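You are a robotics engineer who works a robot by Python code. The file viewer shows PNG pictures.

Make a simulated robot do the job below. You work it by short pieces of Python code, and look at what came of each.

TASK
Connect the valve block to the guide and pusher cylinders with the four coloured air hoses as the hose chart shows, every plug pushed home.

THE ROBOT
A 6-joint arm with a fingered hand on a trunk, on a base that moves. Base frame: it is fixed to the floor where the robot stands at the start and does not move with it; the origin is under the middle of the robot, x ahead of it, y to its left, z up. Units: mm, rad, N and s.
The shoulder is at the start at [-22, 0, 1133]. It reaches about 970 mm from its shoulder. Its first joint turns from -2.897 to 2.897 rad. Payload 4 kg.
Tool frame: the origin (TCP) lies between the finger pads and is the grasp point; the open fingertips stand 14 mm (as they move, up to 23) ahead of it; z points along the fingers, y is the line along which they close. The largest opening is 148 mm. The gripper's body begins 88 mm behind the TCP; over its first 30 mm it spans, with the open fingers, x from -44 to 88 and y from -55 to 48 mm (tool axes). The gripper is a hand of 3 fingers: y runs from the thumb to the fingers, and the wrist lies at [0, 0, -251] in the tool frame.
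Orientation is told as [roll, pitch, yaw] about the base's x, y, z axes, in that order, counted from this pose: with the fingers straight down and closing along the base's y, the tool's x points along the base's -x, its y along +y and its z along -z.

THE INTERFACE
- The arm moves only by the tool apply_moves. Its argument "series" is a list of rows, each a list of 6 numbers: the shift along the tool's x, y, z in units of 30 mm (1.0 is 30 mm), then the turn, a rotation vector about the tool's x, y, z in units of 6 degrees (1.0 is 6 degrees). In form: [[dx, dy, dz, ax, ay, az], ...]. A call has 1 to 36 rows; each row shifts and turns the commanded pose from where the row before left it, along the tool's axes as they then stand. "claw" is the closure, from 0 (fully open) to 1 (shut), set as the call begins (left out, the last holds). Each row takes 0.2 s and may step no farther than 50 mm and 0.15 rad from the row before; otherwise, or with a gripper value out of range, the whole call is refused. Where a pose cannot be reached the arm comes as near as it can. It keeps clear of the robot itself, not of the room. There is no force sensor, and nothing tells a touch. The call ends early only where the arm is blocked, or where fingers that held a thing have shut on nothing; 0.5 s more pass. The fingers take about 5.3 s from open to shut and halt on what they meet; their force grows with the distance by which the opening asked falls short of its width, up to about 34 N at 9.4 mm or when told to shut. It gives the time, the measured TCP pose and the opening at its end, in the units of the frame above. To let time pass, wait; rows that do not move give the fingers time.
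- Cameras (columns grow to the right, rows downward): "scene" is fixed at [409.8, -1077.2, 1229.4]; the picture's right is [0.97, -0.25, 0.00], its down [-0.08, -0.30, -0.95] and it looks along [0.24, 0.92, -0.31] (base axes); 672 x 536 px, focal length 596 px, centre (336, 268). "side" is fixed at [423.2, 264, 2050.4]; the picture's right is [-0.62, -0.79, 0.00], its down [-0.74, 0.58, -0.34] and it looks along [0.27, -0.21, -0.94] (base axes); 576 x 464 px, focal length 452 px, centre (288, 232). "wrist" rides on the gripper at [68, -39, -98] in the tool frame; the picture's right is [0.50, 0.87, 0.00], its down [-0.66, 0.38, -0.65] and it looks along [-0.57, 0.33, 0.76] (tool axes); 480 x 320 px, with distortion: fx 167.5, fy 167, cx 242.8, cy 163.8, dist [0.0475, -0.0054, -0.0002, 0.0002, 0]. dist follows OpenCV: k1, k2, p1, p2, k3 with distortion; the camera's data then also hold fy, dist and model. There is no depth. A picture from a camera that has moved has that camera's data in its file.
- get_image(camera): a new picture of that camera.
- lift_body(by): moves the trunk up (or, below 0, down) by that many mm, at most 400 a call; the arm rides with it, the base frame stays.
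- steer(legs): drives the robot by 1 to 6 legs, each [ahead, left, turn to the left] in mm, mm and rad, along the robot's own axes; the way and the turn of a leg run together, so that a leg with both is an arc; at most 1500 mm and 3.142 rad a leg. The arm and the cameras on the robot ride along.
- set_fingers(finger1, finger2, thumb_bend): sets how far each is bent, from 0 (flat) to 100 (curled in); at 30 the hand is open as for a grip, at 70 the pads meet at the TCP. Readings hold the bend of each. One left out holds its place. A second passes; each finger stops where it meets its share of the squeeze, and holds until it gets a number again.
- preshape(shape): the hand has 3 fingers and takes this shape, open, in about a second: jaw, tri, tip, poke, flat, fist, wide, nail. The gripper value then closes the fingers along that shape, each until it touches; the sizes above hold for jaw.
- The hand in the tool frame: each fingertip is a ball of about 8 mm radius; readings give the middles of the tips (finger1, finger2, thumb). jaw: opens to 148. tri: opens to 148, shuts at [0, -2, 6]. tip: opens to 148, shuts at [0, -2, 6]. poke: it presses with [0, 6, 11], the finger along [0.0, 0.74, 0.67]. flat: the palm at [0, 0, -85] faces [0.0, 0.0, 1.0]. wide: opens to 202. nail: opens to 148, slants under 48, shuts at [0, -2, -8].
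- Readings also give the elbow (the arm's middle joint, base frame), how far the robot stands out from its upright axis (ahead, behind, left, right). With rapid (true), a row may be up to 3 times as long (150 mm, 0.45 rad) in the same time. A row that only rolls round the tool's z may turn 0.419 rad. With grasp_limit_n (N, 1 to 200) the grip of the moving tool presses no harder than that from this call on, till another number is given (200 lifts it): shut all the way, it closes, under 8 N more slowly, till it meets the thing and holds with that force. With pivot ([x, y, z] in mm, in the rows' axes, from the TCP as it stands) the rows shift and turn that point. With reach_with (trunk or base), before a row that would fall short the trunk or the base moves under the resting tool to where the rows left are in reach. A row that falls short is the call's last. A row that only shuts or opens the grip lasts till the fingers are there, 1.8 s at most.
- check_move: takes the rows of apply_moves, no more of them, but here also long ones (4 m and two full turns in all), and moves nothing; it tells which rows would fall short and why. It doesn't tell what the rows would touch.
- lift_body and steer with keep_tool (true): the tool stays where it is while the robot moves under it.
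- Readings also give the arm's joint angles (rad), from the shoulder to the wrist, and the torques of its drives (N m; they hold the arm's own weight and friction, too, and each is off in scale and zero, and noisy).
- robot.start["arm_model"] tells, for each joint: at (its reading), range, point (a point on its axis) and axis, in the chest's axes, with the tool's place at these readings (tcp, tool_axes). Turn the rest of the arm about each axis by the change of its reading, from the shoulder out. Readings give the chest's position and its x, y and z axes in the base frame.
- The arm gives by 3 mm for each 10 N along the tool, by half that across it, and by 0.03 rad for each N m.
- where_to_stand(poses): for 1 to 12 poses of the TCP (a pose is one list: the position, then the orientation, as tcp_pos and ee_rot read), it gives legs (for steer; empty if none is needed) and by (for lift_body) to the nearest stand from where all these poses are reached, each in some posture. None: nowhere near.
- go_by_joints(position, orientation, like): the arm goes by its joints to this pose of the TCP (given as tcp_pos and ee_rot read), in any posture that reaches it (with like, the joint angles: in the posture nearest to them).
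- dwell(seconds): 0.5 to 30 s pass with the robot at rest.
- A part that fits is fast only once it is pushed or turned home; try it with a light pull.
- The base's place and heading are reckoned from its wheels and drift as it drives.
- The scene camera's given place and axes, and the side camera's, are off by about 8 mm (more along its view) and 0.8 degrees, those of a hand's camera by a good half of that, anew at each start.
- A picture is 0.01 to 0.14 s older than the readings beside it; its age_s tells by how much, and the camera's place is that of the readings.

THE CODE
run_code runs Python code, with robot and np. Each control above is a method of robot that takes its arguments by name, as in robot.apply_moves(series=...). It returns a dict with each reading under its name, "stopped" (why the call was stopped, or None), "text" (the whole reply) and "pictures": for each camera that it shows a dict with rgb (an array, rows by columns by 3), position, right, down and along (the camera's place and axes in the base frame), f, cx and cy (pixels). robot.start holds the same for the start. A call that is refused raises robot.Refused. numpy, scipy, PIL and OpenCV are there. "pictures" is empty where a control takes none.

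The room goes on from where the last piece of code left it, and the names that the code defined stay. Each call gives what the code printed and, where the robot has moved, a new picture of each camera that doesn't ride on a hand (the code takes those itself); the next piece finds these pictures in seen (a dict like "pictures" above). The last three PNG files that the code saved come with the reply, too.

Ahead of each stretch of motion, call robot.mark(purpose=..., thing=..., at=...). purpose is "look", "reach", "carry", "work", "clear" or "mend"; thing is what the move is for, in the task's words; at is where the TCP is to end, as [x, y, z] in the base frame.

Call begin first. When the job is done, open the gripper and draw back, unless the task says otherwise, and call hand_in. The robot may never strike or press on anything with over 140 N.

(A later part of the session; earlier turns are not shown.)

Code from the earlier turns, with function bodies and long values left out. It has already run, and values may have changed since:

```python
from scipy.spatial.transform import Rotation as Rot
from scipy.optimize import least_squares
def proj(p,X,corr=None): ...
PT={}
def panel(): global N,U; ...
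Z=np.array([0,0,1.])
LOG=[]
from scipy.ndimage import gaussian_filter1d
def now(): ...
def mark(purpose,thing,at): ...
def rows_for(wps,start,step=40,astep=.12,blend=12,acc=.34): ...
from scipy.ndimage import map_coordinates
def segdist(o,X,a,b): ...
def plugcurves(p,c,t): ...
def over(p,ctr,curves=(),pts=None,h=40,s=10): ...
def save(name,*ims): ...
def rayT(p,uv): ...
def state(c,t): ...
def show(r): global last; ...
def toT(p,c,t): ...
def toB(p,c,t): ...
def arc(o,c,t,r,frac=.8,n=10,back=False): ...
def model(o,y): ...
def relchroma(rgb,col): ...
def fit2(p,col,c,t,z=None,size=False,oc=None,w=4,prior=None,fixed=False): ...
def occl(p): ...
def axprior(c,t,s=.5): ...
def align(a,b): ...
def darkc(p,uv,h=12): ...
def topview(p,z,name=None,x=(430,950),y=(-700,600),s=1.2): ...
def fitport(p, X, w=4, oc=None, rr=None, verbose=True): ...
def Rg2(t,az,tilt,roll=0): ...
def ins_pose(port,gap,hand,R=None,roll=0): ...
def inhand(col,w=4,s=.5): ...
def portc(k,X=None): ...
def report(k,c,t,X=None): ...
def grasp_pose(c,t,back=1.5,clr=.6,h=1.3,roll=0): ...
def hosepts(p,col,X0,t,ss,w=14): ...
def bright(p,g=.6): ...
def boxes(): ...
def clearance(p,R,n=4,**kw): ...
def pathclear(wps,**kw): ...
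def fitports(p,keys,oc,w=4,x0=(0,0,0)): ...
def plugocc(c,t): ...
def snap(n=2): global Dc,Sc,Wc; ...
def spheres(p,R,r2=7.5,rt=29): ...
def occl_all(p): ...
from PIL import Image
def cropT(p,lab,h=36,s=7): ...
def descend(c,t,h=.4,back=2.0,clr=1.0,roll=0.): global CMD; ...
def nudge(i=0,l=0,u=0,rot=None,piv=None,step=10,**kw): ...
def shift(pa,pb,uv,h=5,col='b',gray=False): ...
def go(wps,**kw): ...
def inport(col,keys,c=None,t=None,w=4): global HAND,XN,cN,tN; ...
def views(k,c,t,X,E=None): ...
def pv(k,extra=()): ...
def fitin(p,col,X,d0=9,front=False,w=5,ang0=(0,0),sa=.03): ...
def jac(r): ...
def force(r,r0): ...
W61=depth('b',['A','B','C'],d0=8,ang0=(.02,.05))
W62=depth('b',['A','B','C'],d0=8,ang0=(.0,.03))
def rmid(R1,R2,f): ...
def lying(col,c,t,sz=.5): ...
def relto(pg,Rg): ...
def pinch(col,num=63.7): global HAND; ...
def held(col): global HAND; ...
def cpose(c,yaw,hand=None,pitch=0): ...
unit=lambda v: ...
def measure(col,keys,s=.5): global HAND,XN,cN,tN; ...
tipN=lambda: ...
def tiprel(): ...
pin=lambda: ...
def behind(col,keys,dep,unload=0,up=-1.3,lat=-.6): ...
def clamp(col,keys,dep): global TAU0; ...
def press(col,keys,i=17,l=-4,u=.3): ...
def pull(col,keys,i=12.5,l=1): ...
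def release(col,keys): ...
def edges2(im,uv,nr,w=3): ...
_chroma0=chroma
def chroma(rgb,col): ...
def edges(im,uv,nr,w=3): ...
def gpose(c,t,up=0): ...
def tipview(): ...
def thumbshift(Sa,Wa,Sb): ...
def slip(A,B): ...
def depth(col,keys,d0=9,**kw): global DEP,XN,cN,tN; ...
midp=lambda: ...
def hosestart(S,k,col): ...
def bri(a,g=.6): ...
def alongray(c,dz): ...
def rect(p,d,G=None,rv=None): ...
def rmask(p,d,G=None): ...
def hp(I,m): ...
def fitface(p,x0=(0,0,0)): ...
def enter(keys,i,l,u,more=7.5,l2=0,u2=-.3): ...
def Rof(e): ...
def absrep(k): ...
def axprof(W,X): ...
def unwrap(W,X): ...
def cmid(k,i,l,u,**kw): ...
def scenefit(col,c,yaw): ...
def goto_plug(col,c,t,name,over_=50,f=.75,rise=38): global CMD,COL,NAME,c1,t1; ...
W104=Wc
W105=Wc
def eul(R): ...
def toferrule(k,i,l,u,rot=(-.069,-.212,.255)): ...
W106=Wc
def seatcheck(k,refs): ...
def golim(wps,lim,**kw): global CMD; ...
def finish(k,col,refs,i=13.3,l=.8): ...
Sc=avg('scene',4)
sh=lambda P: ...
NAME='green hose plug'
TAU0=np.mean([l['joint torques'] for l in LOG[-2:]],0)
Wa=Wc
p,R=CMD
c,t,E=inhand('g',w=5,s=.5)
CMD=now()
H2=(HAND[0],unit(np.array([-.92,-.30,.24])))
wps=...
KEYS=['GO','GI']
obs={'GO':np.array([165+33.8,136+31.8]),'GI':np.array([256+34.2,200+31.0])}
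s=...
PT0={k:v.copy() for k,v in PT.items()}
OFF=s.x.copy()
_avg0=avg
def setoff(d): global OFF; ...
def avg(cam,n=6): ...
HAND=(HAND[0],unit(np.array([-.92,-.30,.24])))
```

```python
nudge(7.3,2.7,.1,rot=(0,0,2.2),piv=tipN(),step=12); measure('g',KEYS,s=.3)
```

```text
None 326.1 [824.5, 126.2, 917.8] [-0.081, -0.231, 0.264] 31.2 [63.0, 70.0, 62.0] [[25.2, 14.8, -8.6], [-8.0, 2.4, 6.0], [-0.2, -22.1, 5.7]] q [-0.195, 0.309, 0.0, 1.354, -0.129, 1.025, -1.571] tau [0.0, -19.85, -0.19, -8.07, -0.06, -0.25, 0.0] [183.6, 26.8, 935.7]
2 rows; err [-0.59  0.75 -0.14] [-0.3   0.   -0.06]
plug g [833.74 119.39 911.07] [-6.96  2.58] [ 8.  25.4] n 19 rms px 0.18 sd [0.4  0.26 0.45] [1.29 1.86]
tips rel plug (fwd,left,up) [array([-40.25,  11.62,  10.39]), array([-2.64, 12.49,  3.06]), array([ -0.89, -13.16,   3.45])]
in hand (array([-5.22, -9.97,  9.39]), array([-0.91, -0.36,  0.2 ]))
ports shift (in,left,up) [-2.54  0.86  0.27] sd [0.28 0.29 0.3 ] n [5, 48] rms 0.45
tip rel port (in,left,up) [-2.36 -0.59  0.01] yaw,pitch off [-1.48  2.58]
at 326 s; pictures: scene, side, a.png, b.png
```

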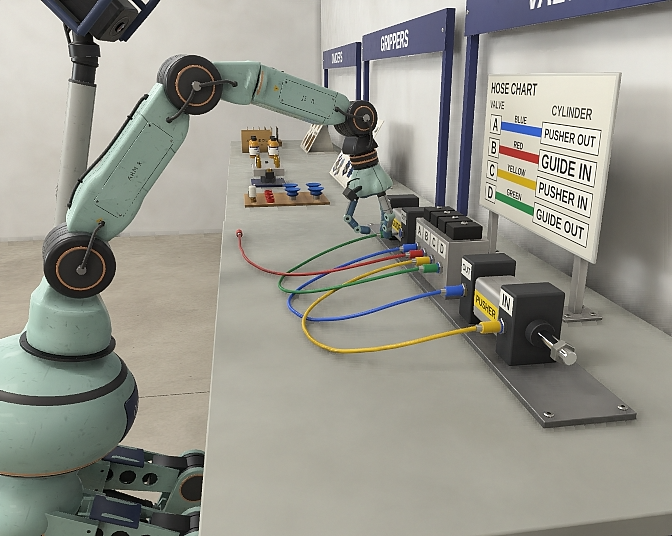

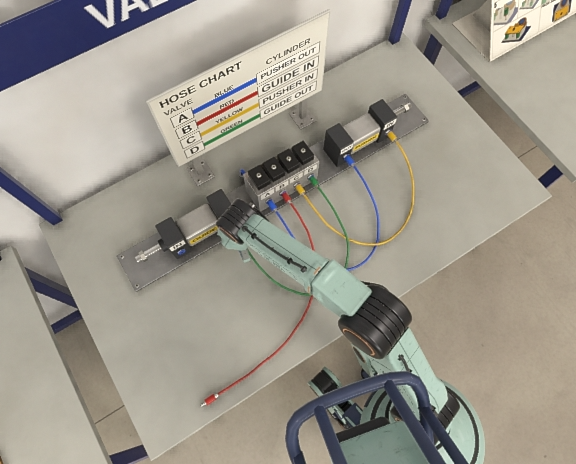

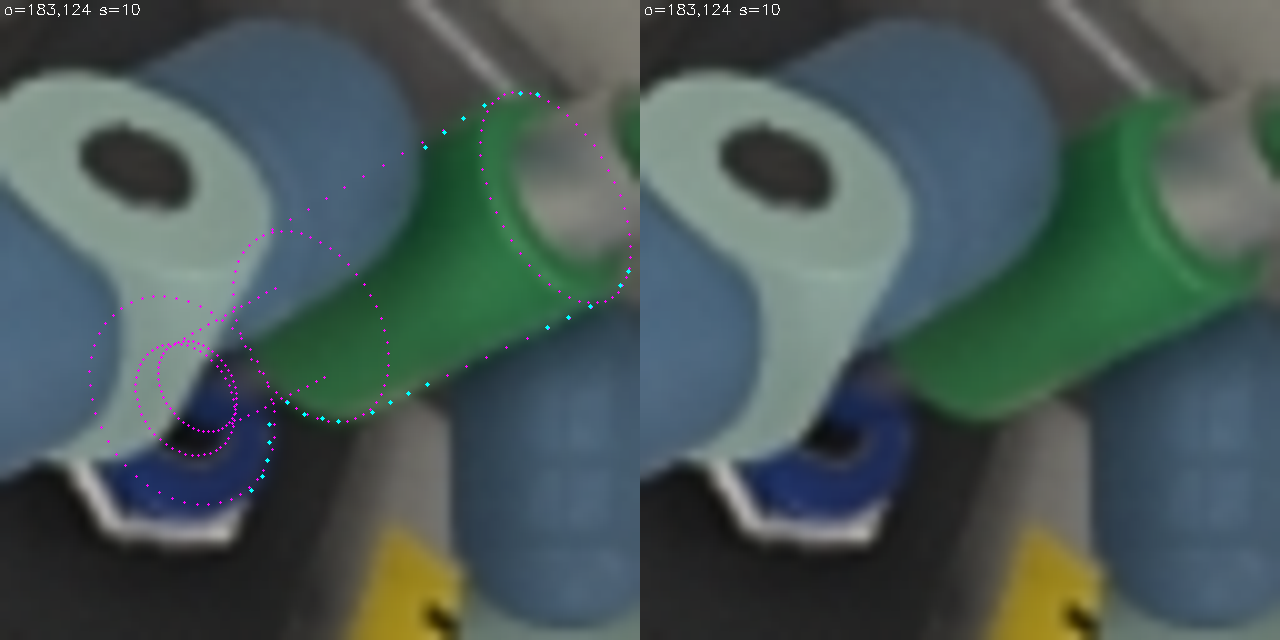

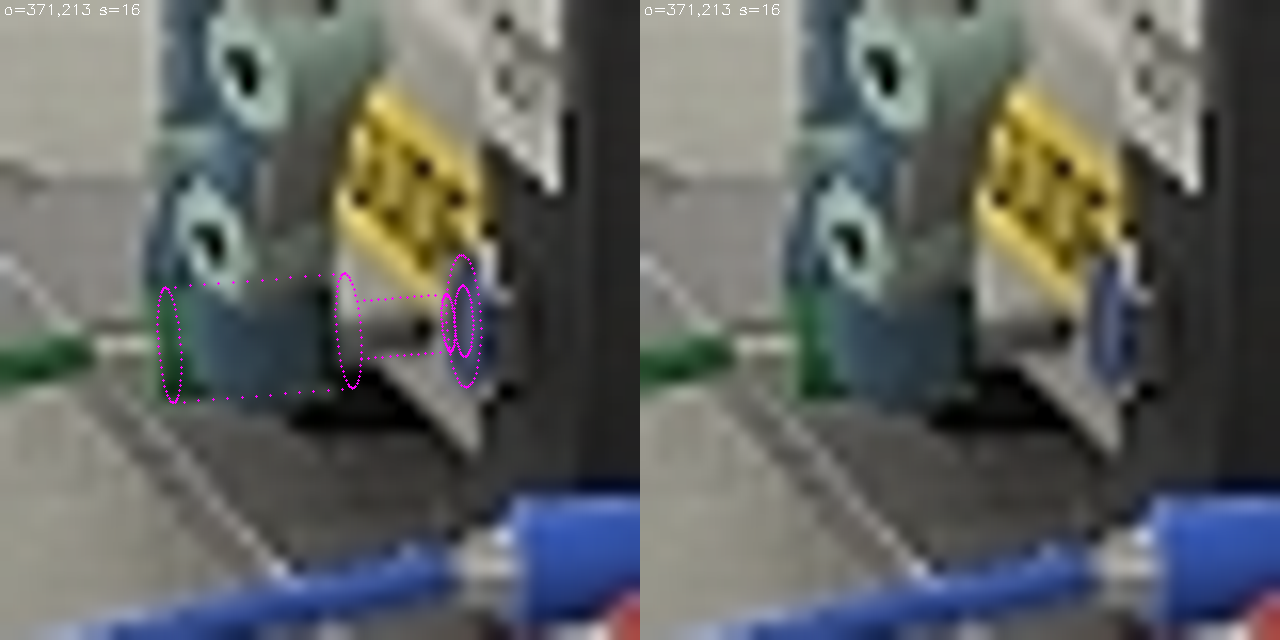

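```python
W116=Wc; S116=avg('scene',6)
nudge(1.0,.5,.9,step=12); measure('g',KEYS,s=.3); S117=avg('scene',6)
save('c.png',over(S116,PT['GO']-N*12,h=14,s=24),over(S117,PT['GO']-N*12,h=14,s=24))
print('port px per hand mm',[(proj(Wc,PT['GO']-v)-proj(Wc,PT['GO'])) for v in(N,U,Z)])
```

```text
None 326.6 [825.7, 126.8, 918.3] [-0.081, -0.231, 0.264] 31.2 [63.0, 70.0, 62.0] [[25.2, 14.8, -8.6], [-8.0, 2.4, 6.0], [-0.2, -22.1, 5.7]] q [-0.195, 0.311, 0.0, 1.349, -0.127, 1.026, -1.573] tau [0.19, -19.07, -0.38, -8.23, -0.06, -0.24, -0.04] [183.5, 26.8, 935.7]
1 rows; err [-0.84 -1.24 -0.34] [-0.31 -0.07 -0.05]
plug g [834.73 117.85 911.59] [-7.43  3.1 ] [ 8.  25.4] n 18 rms px 0.12 sd [0.35 0.24 0.41] [1.33 1.88]
tips rel plug (fwd,left,up) [array([-40.42,  11.21,  10.9 ]), array([-2.88, 12.4 ,  3.28]), array([ -0.91, -13.24,   3.65])]
in hand (array([-5.36, -9.96,  9.61]), array([-0.91, -0.37,  0.19]))
ports shift (in,left,up) [-2.64 -0.45 -0.05] sd [0.28 0.3  0.32] n [4, 46] rms 0.46
tip rel port (in,left,up) [-1.15 -0.93  1.1 ] yaw,pitch off [-1.96  3.1 ]
port px per hand mm [array([ 0.71, -0.37]), array([-0.91, -0.68]), array([ 0.4 , -0.88])]
at 327 s; pictures: scene, side, a.png, b.png, c.png
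```

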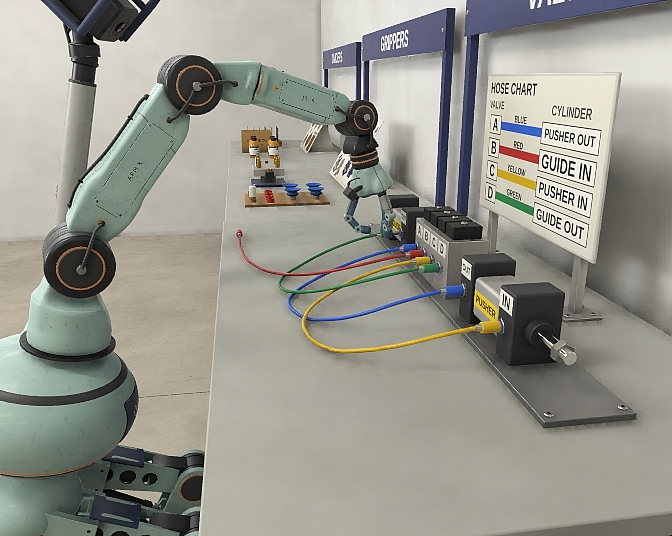

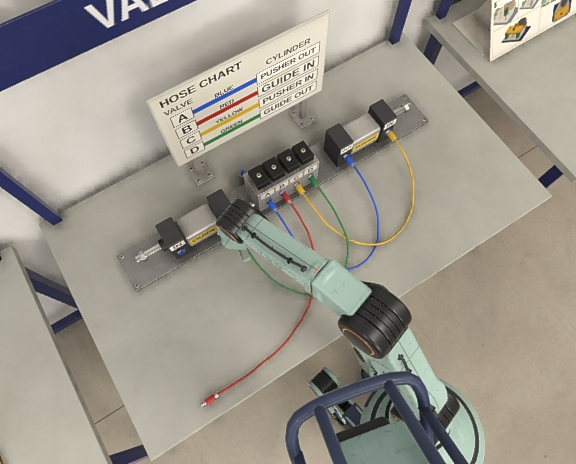

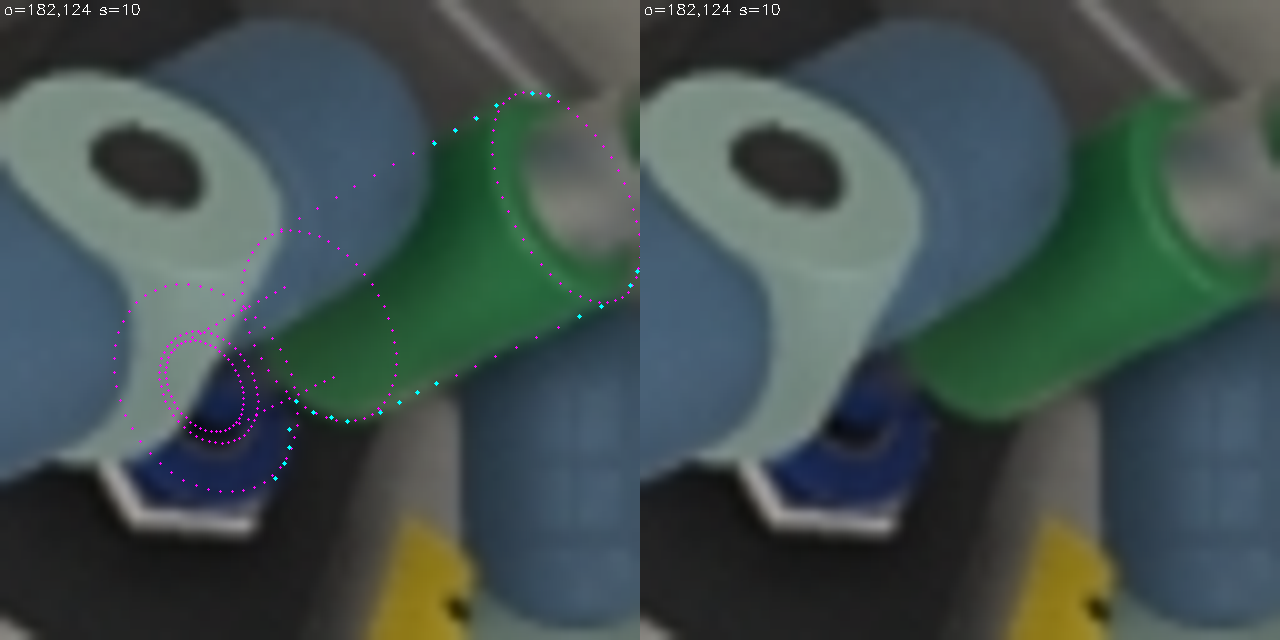

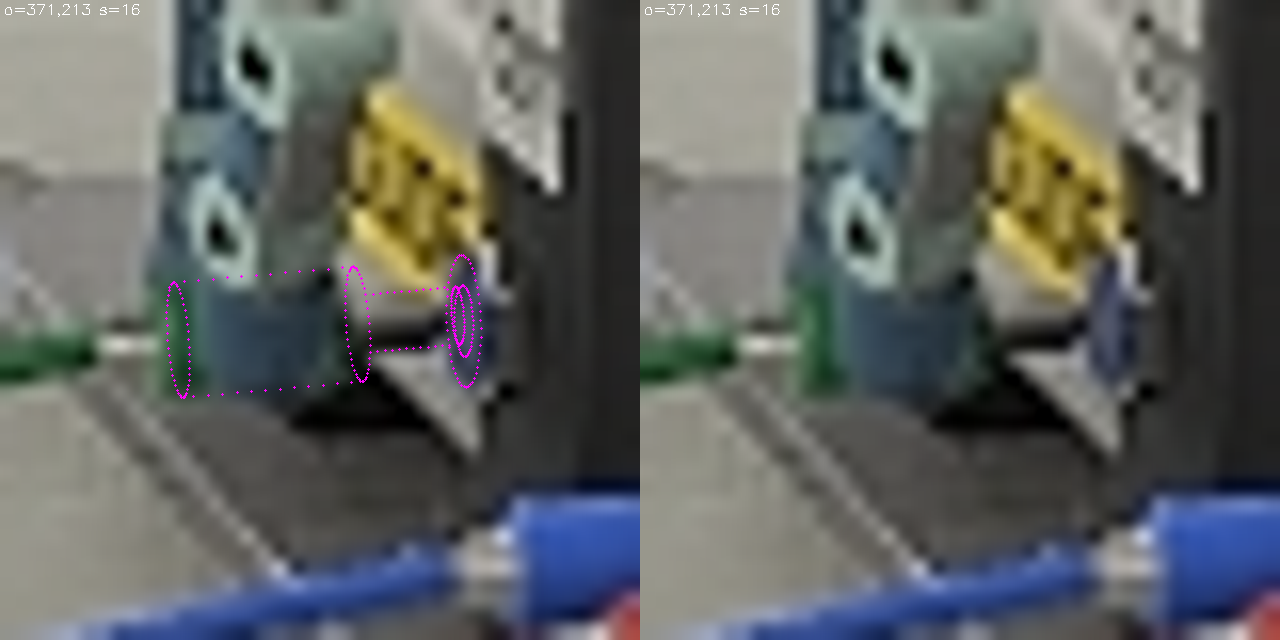

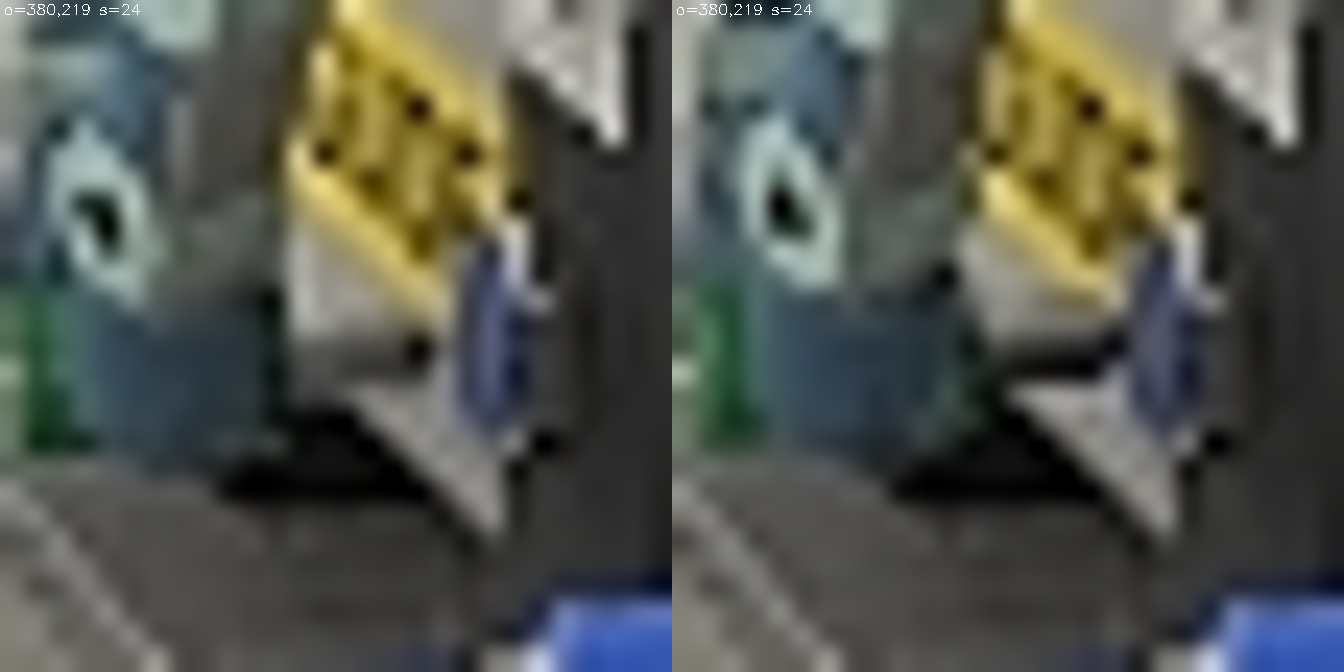

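```python
TAU0=np.mean([l['joint torques'] for l in LOG[-3:]],0)
mark('work','push the '+NAME+' into GUIDE OUT',now()[0]+N*11)
enter(KEYS,4.2,.8,.1,more=7,l2=.2,u2=.3); print(hosestart(Sc,'GO','g'))
```

```text
None 327.4 [831.8, 126.9, 918.8] [-0.08, -0.231, 0.267] 31.2 [63.0, 70.0, 62.0] [[25.2, 14.8, -8.6], [-8.0, 2.4, 6.0], [-0.2, -22.1, 5.7]] q [-0.194, 0.325, 0.0, 1.326, -0.127, 1.037, -1.576] tau [-0.56, -19.45, -0.24, -8.36, -0.2, -0.29, 0.07] [183.6, 26.8, 935.7]
1 rows; err [ 0.39 -1.05 -0.36] [-0.45 -0.08 -0.14]
rear shift: fwd mm -0.3 perp px (+ = up/left) -0.07
force [ 0.04 -0.05  0.53]
None 328.5 [836.4, 128.3, 920.0] [-0.08, -0.229, 0.267] 31.0 [63.0, 70.0, 62.0] [[25.2, 14.8, -8.6], [-6.6, 2.9, 5.2], [-0.2, -22.1, 5.7]] q [-0.19, 0.342, 0.0, 1.293, -0.124, 1.054, -1.581] tau [0.31, -19.98, -0.09, -9.32, -0.33, -1.14, 0.0] [183.1, 26.8, 935.7]
2 rows; err [-0.18 -1.43  0.59] [-0.41  0.05 -0.14]
force [3.45 0.23 0.65]
plug g [844.98 118.14 911.41] [-6.59  1.04] [ 8.  25.4] n 20 rms px 0.14 sd [0.63 0.35 0.69] [1.37 2.15]
tips rel plug (fwd,left,up) [array([-38.88,  11.48,  10.98]), array([-2.71, 12.01,  5.08]), array([  0.45, -13.61,   5.12])]
in hand (array([-3.65, -8.87, 10.68]), array([-0.91, -0.35,  0.22]))
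ports shift (in,left,up) [ 0.56  1.84 -1.33] sd [0.93 1.9  0.85] n [0, 44] rms 0.42
tip rel port (in,left,up) [ 5.87 -1.56  1.23] yaw,pitch off [-1.12  1.04]
rear shift: fwd mm -2.68 perp px (+ = up/left) -0.73
(np.float64(-28.6), np.float64(-29.8))
at 329 s; pictures: scene, side, a.png, b.png
```

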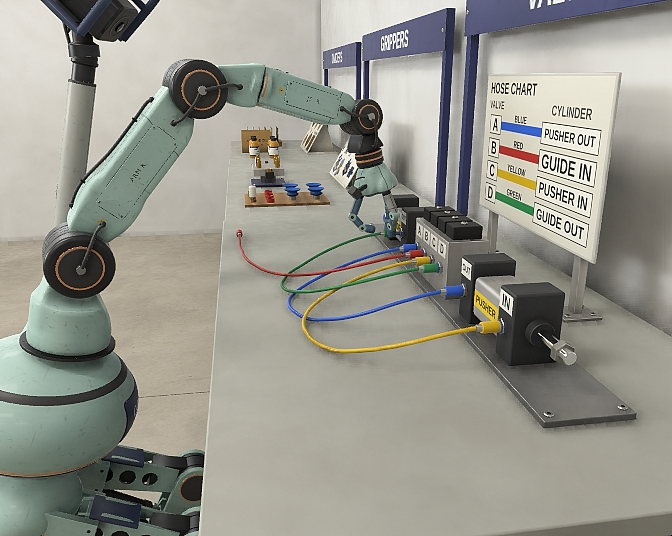

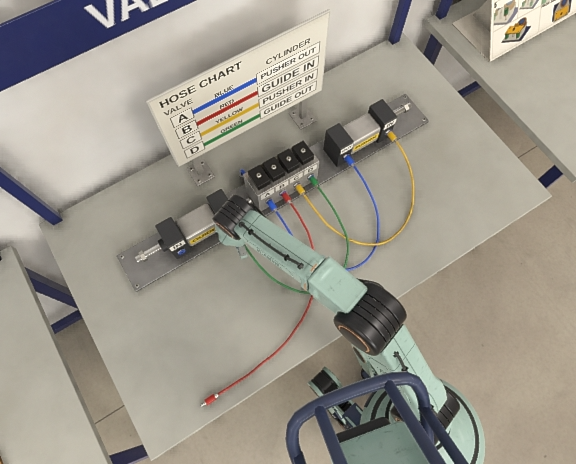

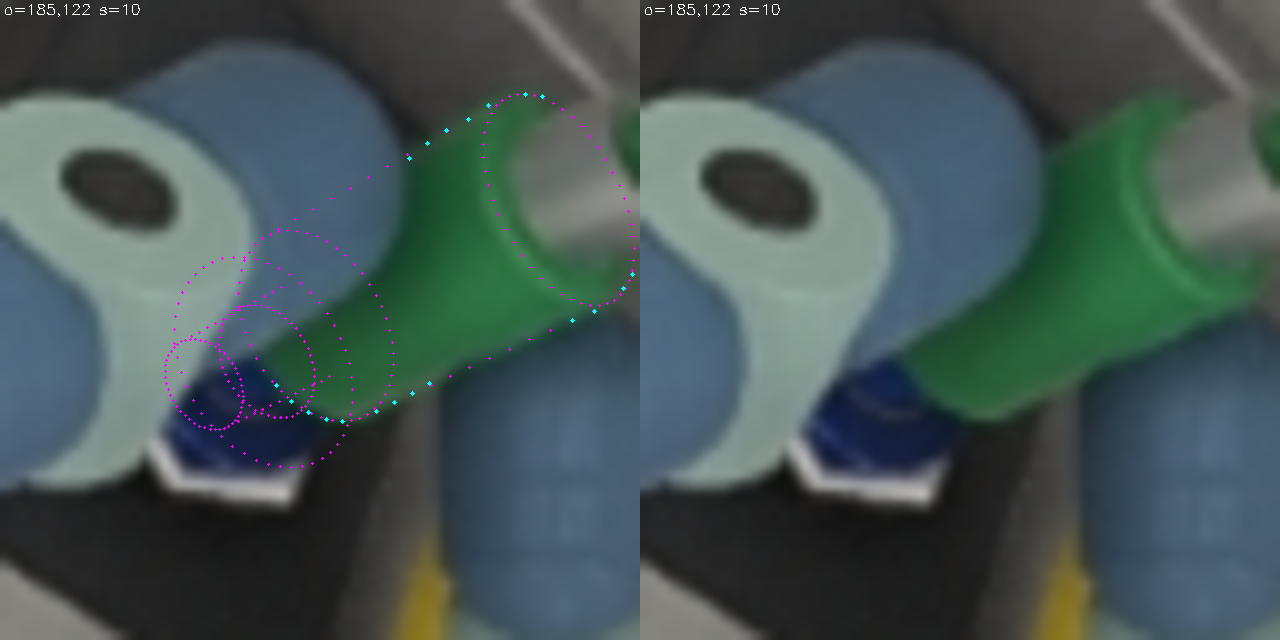

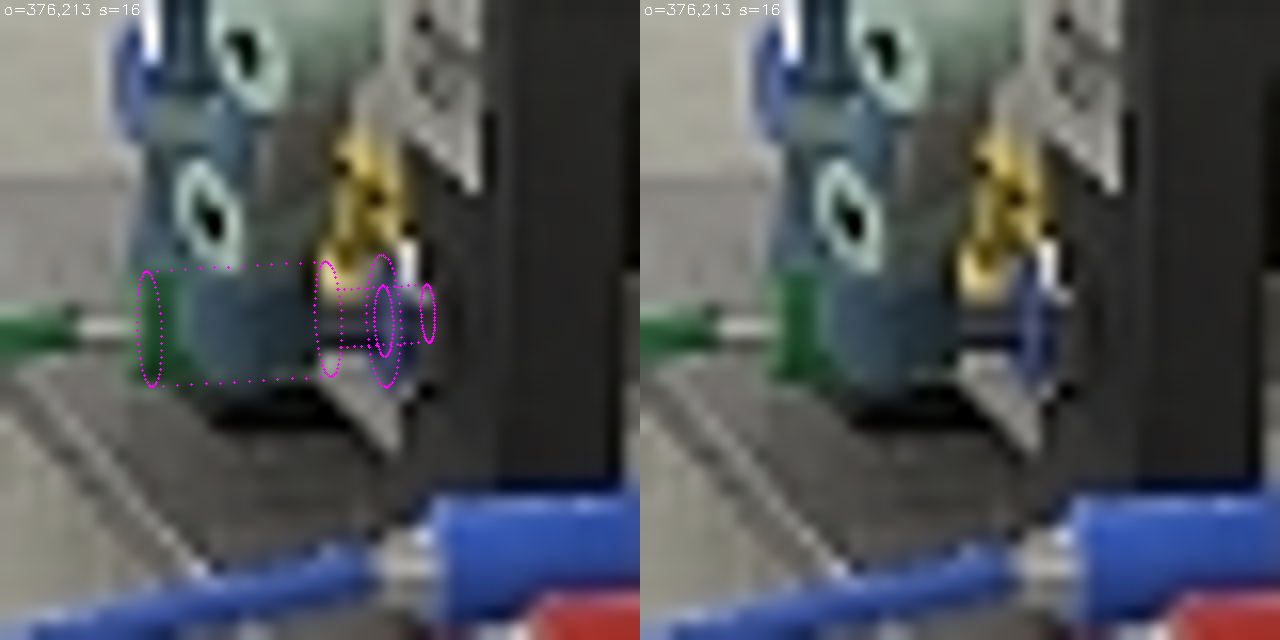

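```python
def hosestart(S,k,col,lo=-52,hi=-28):
    im=_chroma0(S['rgb'],col); lum=S['rgb'].astype(float); s=np.arange(lo-4,hi+3,.2)
    prof=lambda I:np.mean([map_coordinates(I,(proj(S,PT[k]+np.outer(s,N)+Z*z)-.5)[:,::-1].T,order=1) for z in(-1.6,-.6,.4)],0)
    v=prof(im); g=-gaussian_filter1d(v,5,order=1); i=np.argmax(g[20:-15])+20
    w=prof(lum[...,2 if col!='b' else 0]); g2=gaussian_filter1d(w,5,order=1); j=np.argmax(g2[20:-15])+20
    return float(round(s[i],1)),float(round(s[j],1))
S118=avg('scene',6); W118=Wc
print(hosestart(S118,'GO','g',hi=-36),hosestart(S117,'GO','g',-56,-44),hosestart(S116,'GO','g',-56,-44),hosestart(S118,'D','g'),hosestart(S118,'A','b'))
save('a.png',cropT(Wc,'now'),cropT(W105,'PO 7.2'))
p,R=now(); print(clearance(p+N*1.5,R,rt=22,r2=7))
```

```text
(-44.4, -43.4) (-52.4, -52.4) (-53.6, -52.6) (-34.2, -34.0) (-34.2, -33.2)
[(10.8, 'Ttip', 'GO'), (12.7, 'F2dip', 'GO'), (13.9, 'F2tip', 'GO'), (14.2, 'F2dip', 'GOcap')]
at 329 s; pictures: a.png
```

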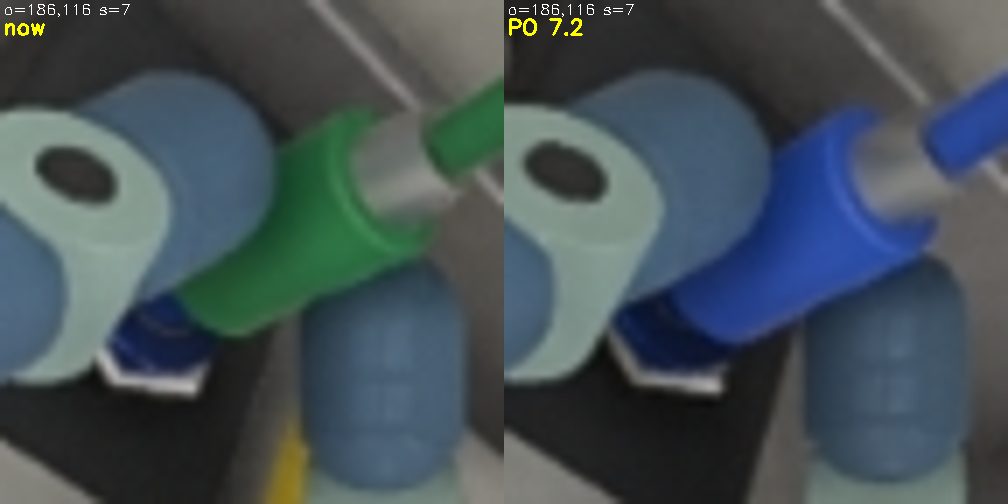

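```python
def wiggle(steps,piv):
    p,R=CMD; off=now()[0]-piv; wps=[]
    for i,l,u,a in steps:
        Q=Rot.from_rotvec(np.radians(a)*U).as_matrix(); wps.append((p-off+Q@off+i*N+l*U+u*Z,Q@R))
    rows=[]
    for q,S in wps:
        rows.append([float(v) for v in np.r_[R.T@(q-p)/30,np.degrees(Rot.from_matrix(R.T@S).as_rotvec())/6]]); p,R=q,S
    show(robot.apply_moves(series=rows)); return wps[-1]
Wa=Wc
CMD=wiggle([(.6,1.2,0,1.0),(1.2,1.6,0,2.0),(1.8,-.4,0,2.5),(2.4,-1.4,-.1,2.5),(3.2,.2,-.2,2.5)],cN)
measure('g',KEYS,s=1.5); slip(Wa,Wc); print(force(last,TAU0),hosestart(avg('scene',4),'GO','g',hi=-35)); save('c.png',cropT(Wc,'now'),cropT(W105,'PO 7.2'))
```

```text
None 329.8 [839.8, 126.3, 920.1] [-0.06, -0.19, 0.264] 30.0 [63.0, 71.0, 62.0] [[25.2, 14.8, -8.6], [-5.9, 2.6, 5.2], [-0.3, -21.2, 4.9]] q [-0.182, 0.382, 0.0, 1.216, -0.096, 1.129, -1.607] tau [-0.51, -19.89, -0.14, -8.62, -0.09, -0.83, 0.01] [183.3, 26.8, 935.7]
plug g [843.77 119.13 907.09] [-6.02  7.52] [ 8.  25.4] n 21 rms px 0.13 sd [0.45 0.27 0.53] [1.86 3.04]
tips rel plug (fwd,left,up) [array([-33.37,  12.29,  20.16]), array([ 0.87, 12.09,  8.59]), array([  4.09, -12.15,   8.84])]
in hand (array([-0.23, -8.27, 13.59]), array([-0.93, -0.36,  0.07]))
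ports shift (in,left,up) [-2.51  1.34 -0.82] sd [0.33 0.56 0.43] n [7, 35] rms 0.54
tip rel port (in,left,up) [ 7.42  0.08 -0.57] yaw,pitch off [-0.55  7.52]
rear shift: fwd mm -3.79 perp px (+ = up/left) -3.62
[1.88 0.87 0.21] (-44.0, -37.2)
at 330 s; pictures: scene, side, a.png, b.png, c.png
```

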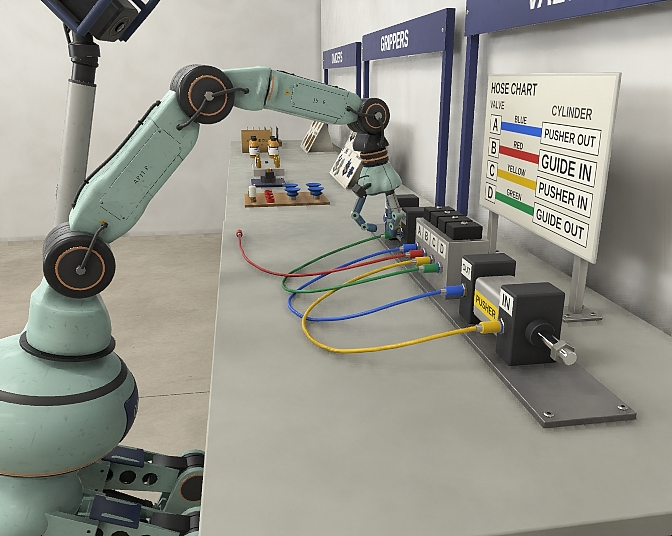

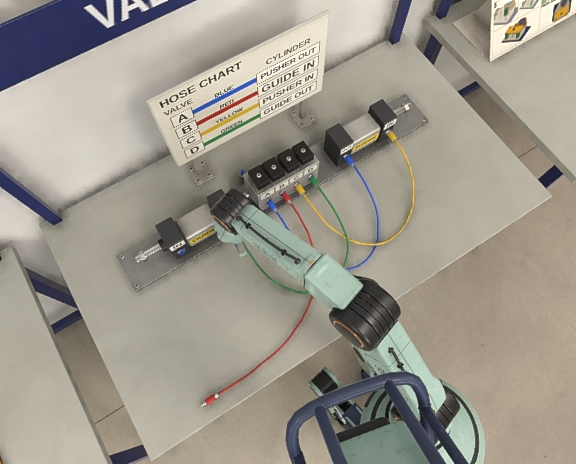

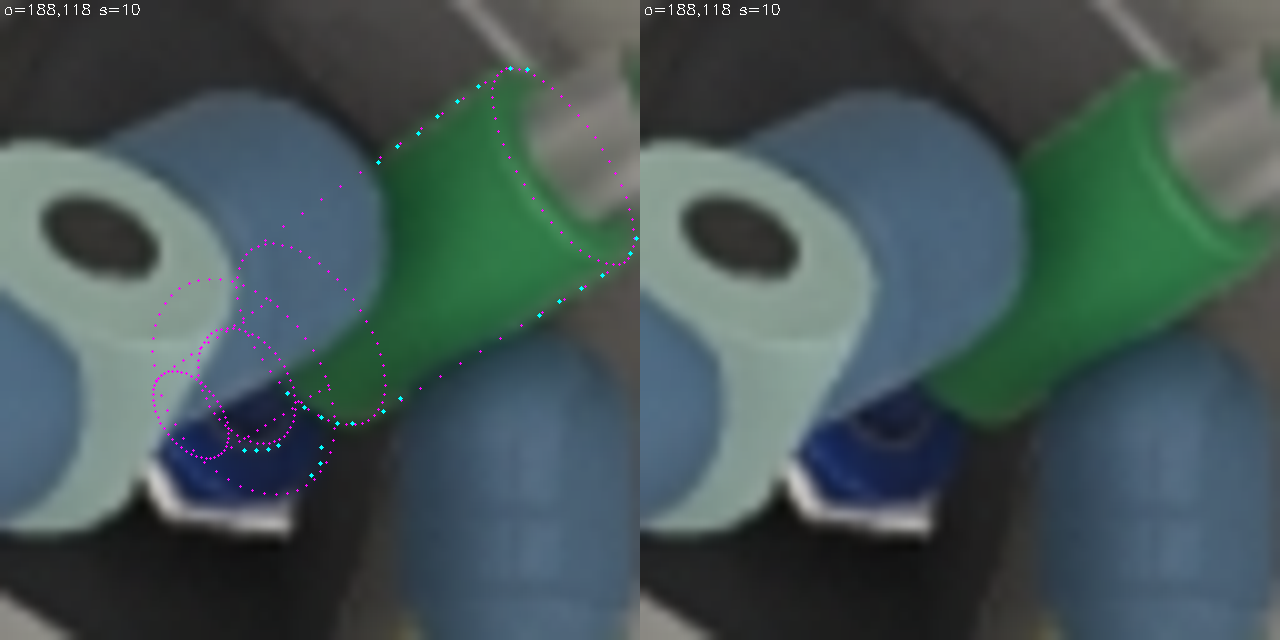

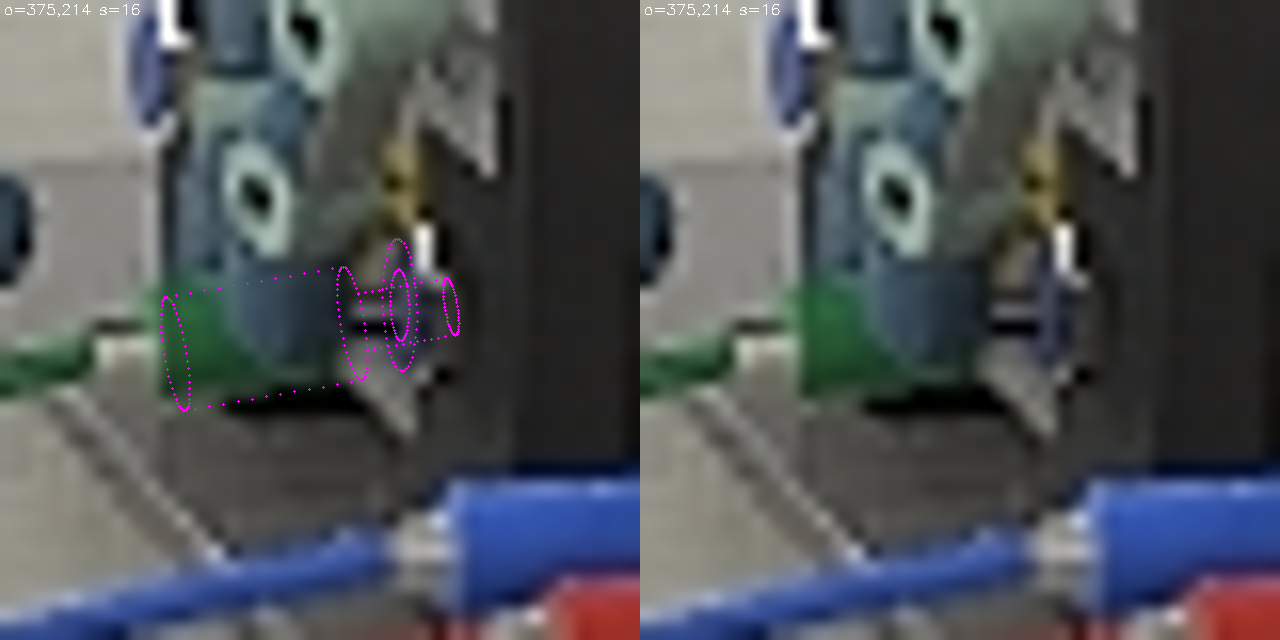

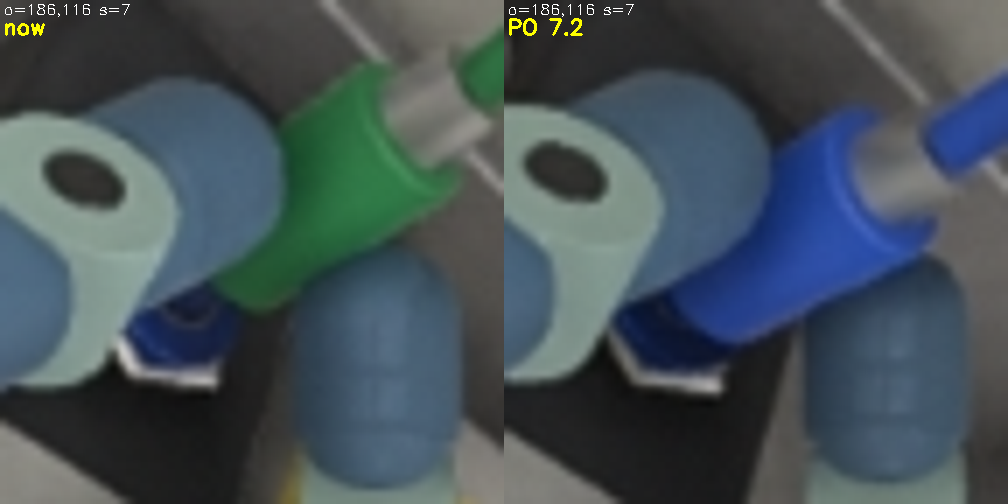

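```python
W119=Wc; absrep('GO')
mark('reach',NAME+', ferrule behind the sleeve',now()[0]-N*21-U*4-Z*7)
show(robot.set_fingers(finger2=67.5,thumb_bend=59))
snap(); W120=Wc; S120=Sc
```

```text
abs mid [-20.67   3.62   3.07] abs ferrule [-40.6    1.86  -7.39] cmd mid [-18.89   3.88   3.02]
None 330.6 [839.8, 126.5, 921.2] [-0.06, -0.192, 0.264] 36.4 [63.0, 67.0, 58.0] [[25.2, 14.8, -8.6], [-12.2, 6.0, 6.1], [0.3, -27.8, 5.8]] q [-0.182, 0.382, 0.0, 1.216, -0.096, 1.126, -1.607] tau [-0.14, -20.89, -0.2, -7.87, -0.07, -0.23, 0.0] [183.5, 26.8, 935.7]
at 331 s; pictures: scene, side
```

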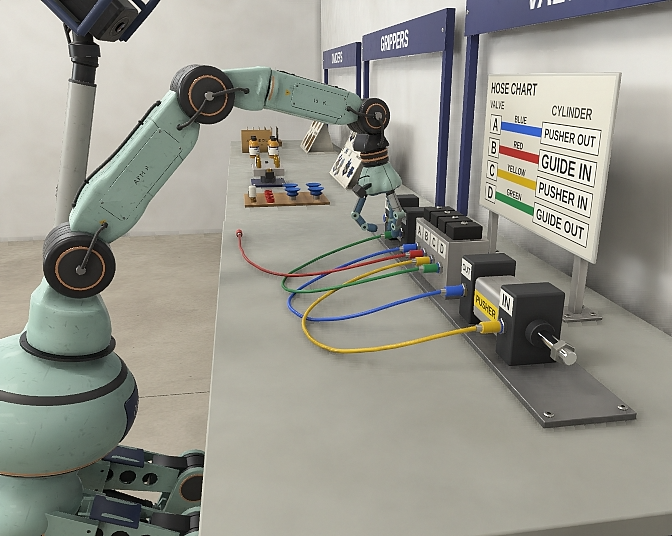

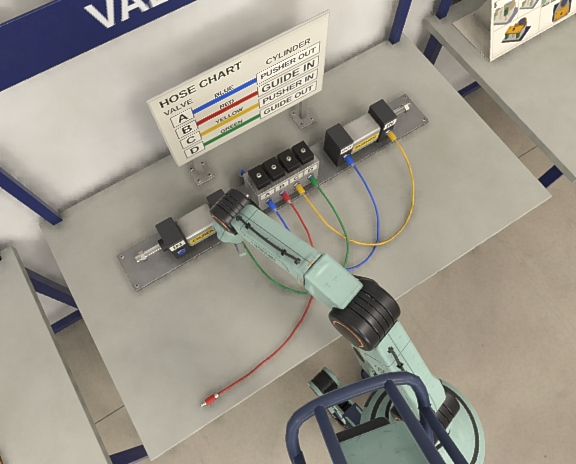

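```python
depth('g',KEYS,d0=4.5,front=True,ang0=(.03,.12),sa=.15); absrep('GO'); print(hosestart(avg('scene',4),'GO','g',hi=-38)); save('c.png',cropT(Wc,'now'),cropT(W120,'just opened'),cropT(W119,'held'))
```

```text
ports shift (in,left,up) [-2.88  0.81 -1.15] sd [0.29 0.42 0.39] n [2, 34] rms 0.42
depth 6.74 +- 0.26 yaw,pitch [0.59 6.54] off [0.58 0.05] n [11, 12, 20, 8] rms 0.15
tips rel port [array([-13.82,  18.56,   4.99]), array([-13.85, -17.48,   4.98])] force [-0.77  0.01  0.87] mid [-17.4    3.04   4.24] ferrule [-38.88   0.14  -4.79]
abs mid [-20.28   3.85   3.09] abs ferrule [-41.76   0.96  -5.94] cmd mid [-18.89   3.88   3.02]
(-43.6, -40.6)
at 331 s; pictures: a.png, c.png
```

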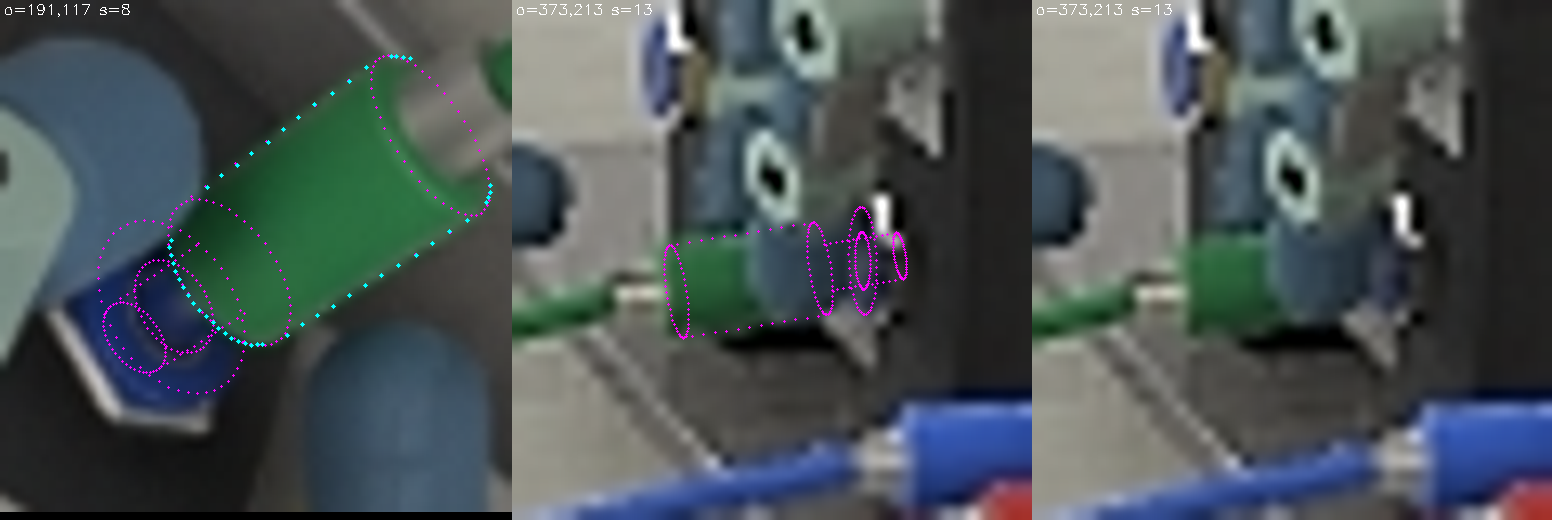

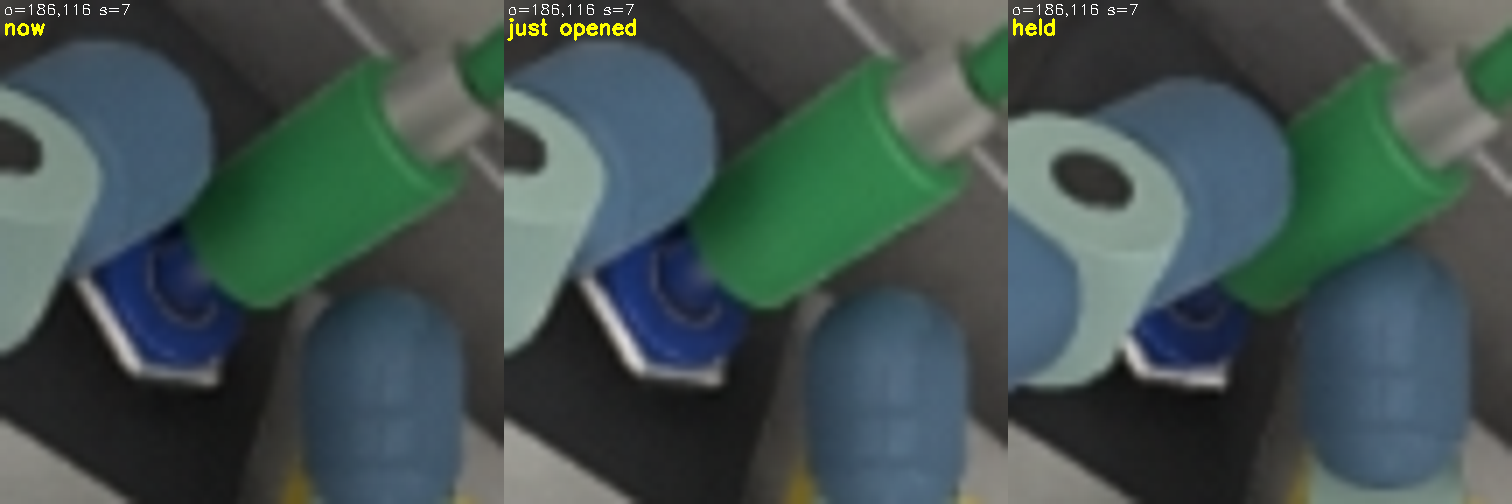

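```python
toferrule('GO',-39.6,-.3,-3.3,rot=(-.069,-.208,.255))
depth('g',KEYS,d0=4.5,front=True,ang0=(.03,.12),sa=.15); absrep('GO'); save('c.png',cropT(Wc,'now'),cropT(W106,'W106'),cropT(W61,'W61'))
```

```text
None 331.7 [819.7, 124.3, 914.2] [-0.07, -0.207, 0.255] 36.3 [63.0, 67.0, 59.0] [[25.2, 14.8, -8.6], [-11.8, 6.8, 6.5], [0.3, -27.8, 5.8]] q [-0.187, 0.309, 0.0, 1.363, -0.113, 1.038, -1.581] tau [0.37, -18.72, -0.26, -8.1, -0.11, -0.18, -0.04] [183.5, 26.9, 935.7]
3 rows; err [-0.51 -1.37 -1.05] [-0.09 -0.06  0.16]
ports shift (in,left,up) [-0.69  1.56 -2.46] sd [0.28 0.32 0.31] n [2, 48] rms 0.45
depth 6.67 +- 0.53 yaw,pitch [1.45 6.42] off [-0.1   0.37] n [10, 12, 20, 4] rms 0.14
tips rel port [array([-36.12,  12.86,  -1.62]), array([-35.92, -23.8 ,  -0.99])] force [-0.1  -0.19 -0.3 ] mid [-39.27  -3.25  -1.87] ferrule [-38.95  -1.17  -4.39]
abs mid [-39.96  -1.7   -4.33] abs ferrule [-39.64   0.38  -6.85] cmd mid [-39.6  -0.3  -3.3]
at 332 s; pictures: scene, side, a.png, c.png
```

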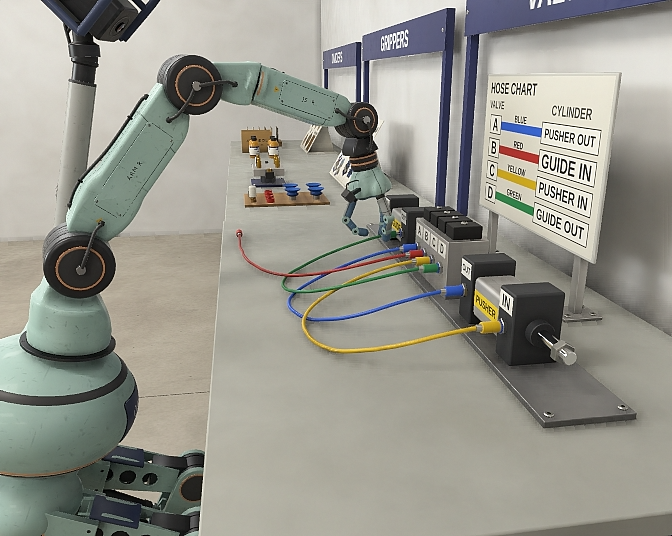

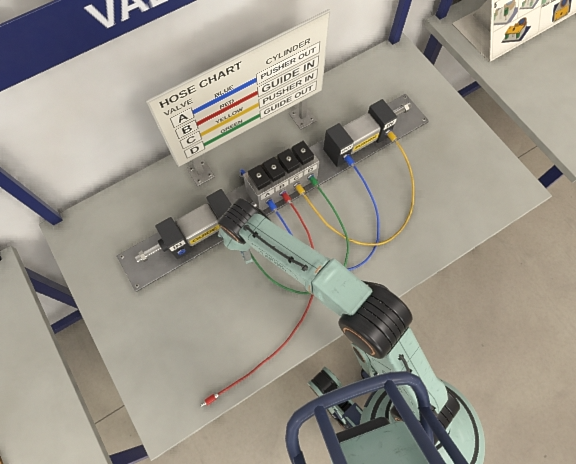

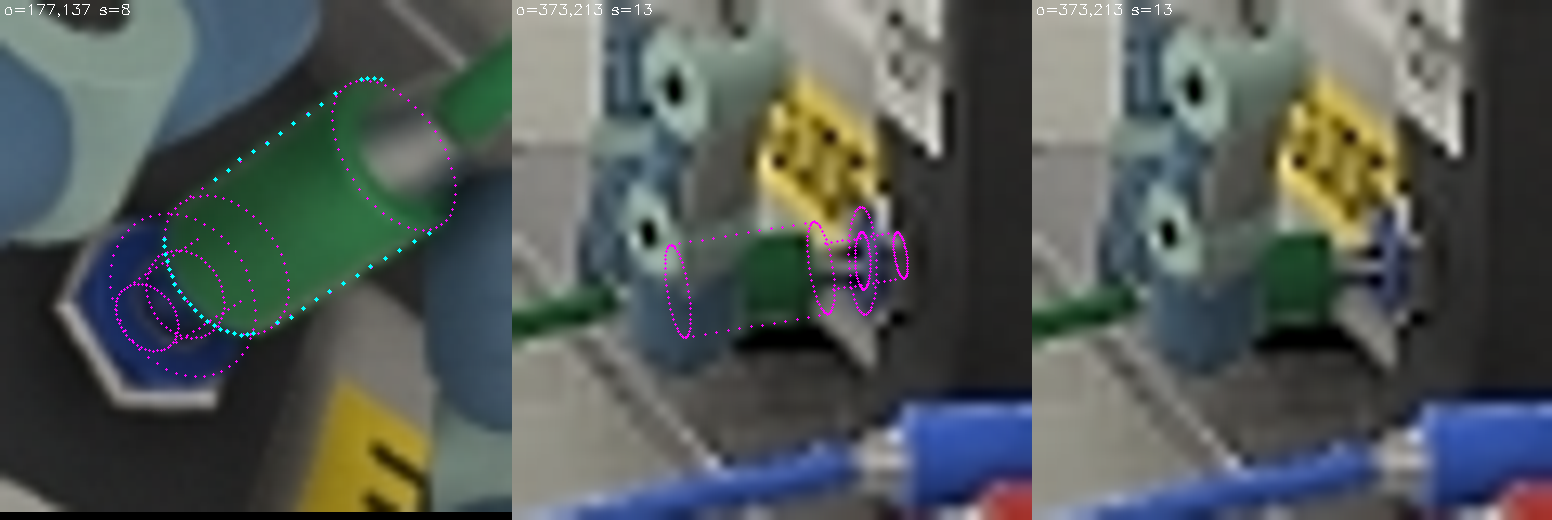

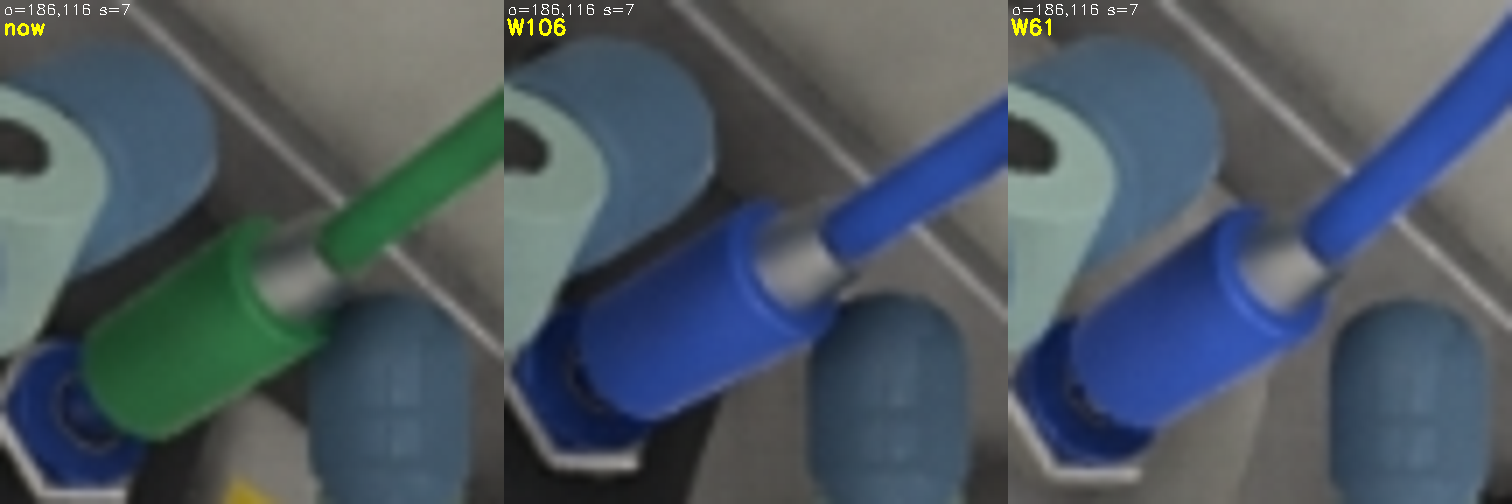

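```python
W121=Wc; TAU0=np.mean([l['joint torques'] for l in LOG[-1:]],0)
r=robot.set_fingers(finger2=72,thumb_bend=67); show(r); print(force(r,TAU0),np.linalg.norm(np.subtract(*r['fingertips'][1:])))
depth('g',KEYS,d0=4.5,front=True,ang0=(0,.06),sa=.15); absrep('GO'); save('c.png',cropT(Wc,'now'),cropT(W62,'W62'))
```

```text
None 333.0 [820.0, 122.8, 915.1] [-0.069, -0.206, 0.256] 23.3 [63.0, 68.0, 68.0] [[25.2, 14.8, -8.6], [-7.5, 7.3, 5.4], [0.0, -11.6, 5.8]] q [-0.185, 0.311, 0.0, 1.36, -0.112, 1.04, -1.581] tau [-0.38, -19.08, -0.11, -7.7, 0.11, -0.24, 0.0] [183.5, 26.8, 935.7]
[-0.28  1.03 -0.42] 20.337649815059752
ports shift (in,left,up) [-1.16  1.22 -2.33] sd [0.31 0.45 0.34] n [1, 48] rms 0.42
depth 4.54 +- 9.82 yaw,pitch [1.13 0.83] off [-0. -0.] n [0, 8, 0, 0] rms 0.06
tips rel port [array([-39.6 ,  11.71,  -1.27]), array([-40.14,  -8.61,  -1.86])] force [-0.28  1.03 -0.42] mid [-38.4   -3.41  -1.66] ferrule [-41.35  -0.86  -0.64]
abs mid [-39.56  -2.19  -4.  ] abs ferrule [-42.51   0.36  -2.97] cmd mid [-39.6  -0.3  -3.3]
at 333 s; pictures: scene, side, a.png, c.png
```

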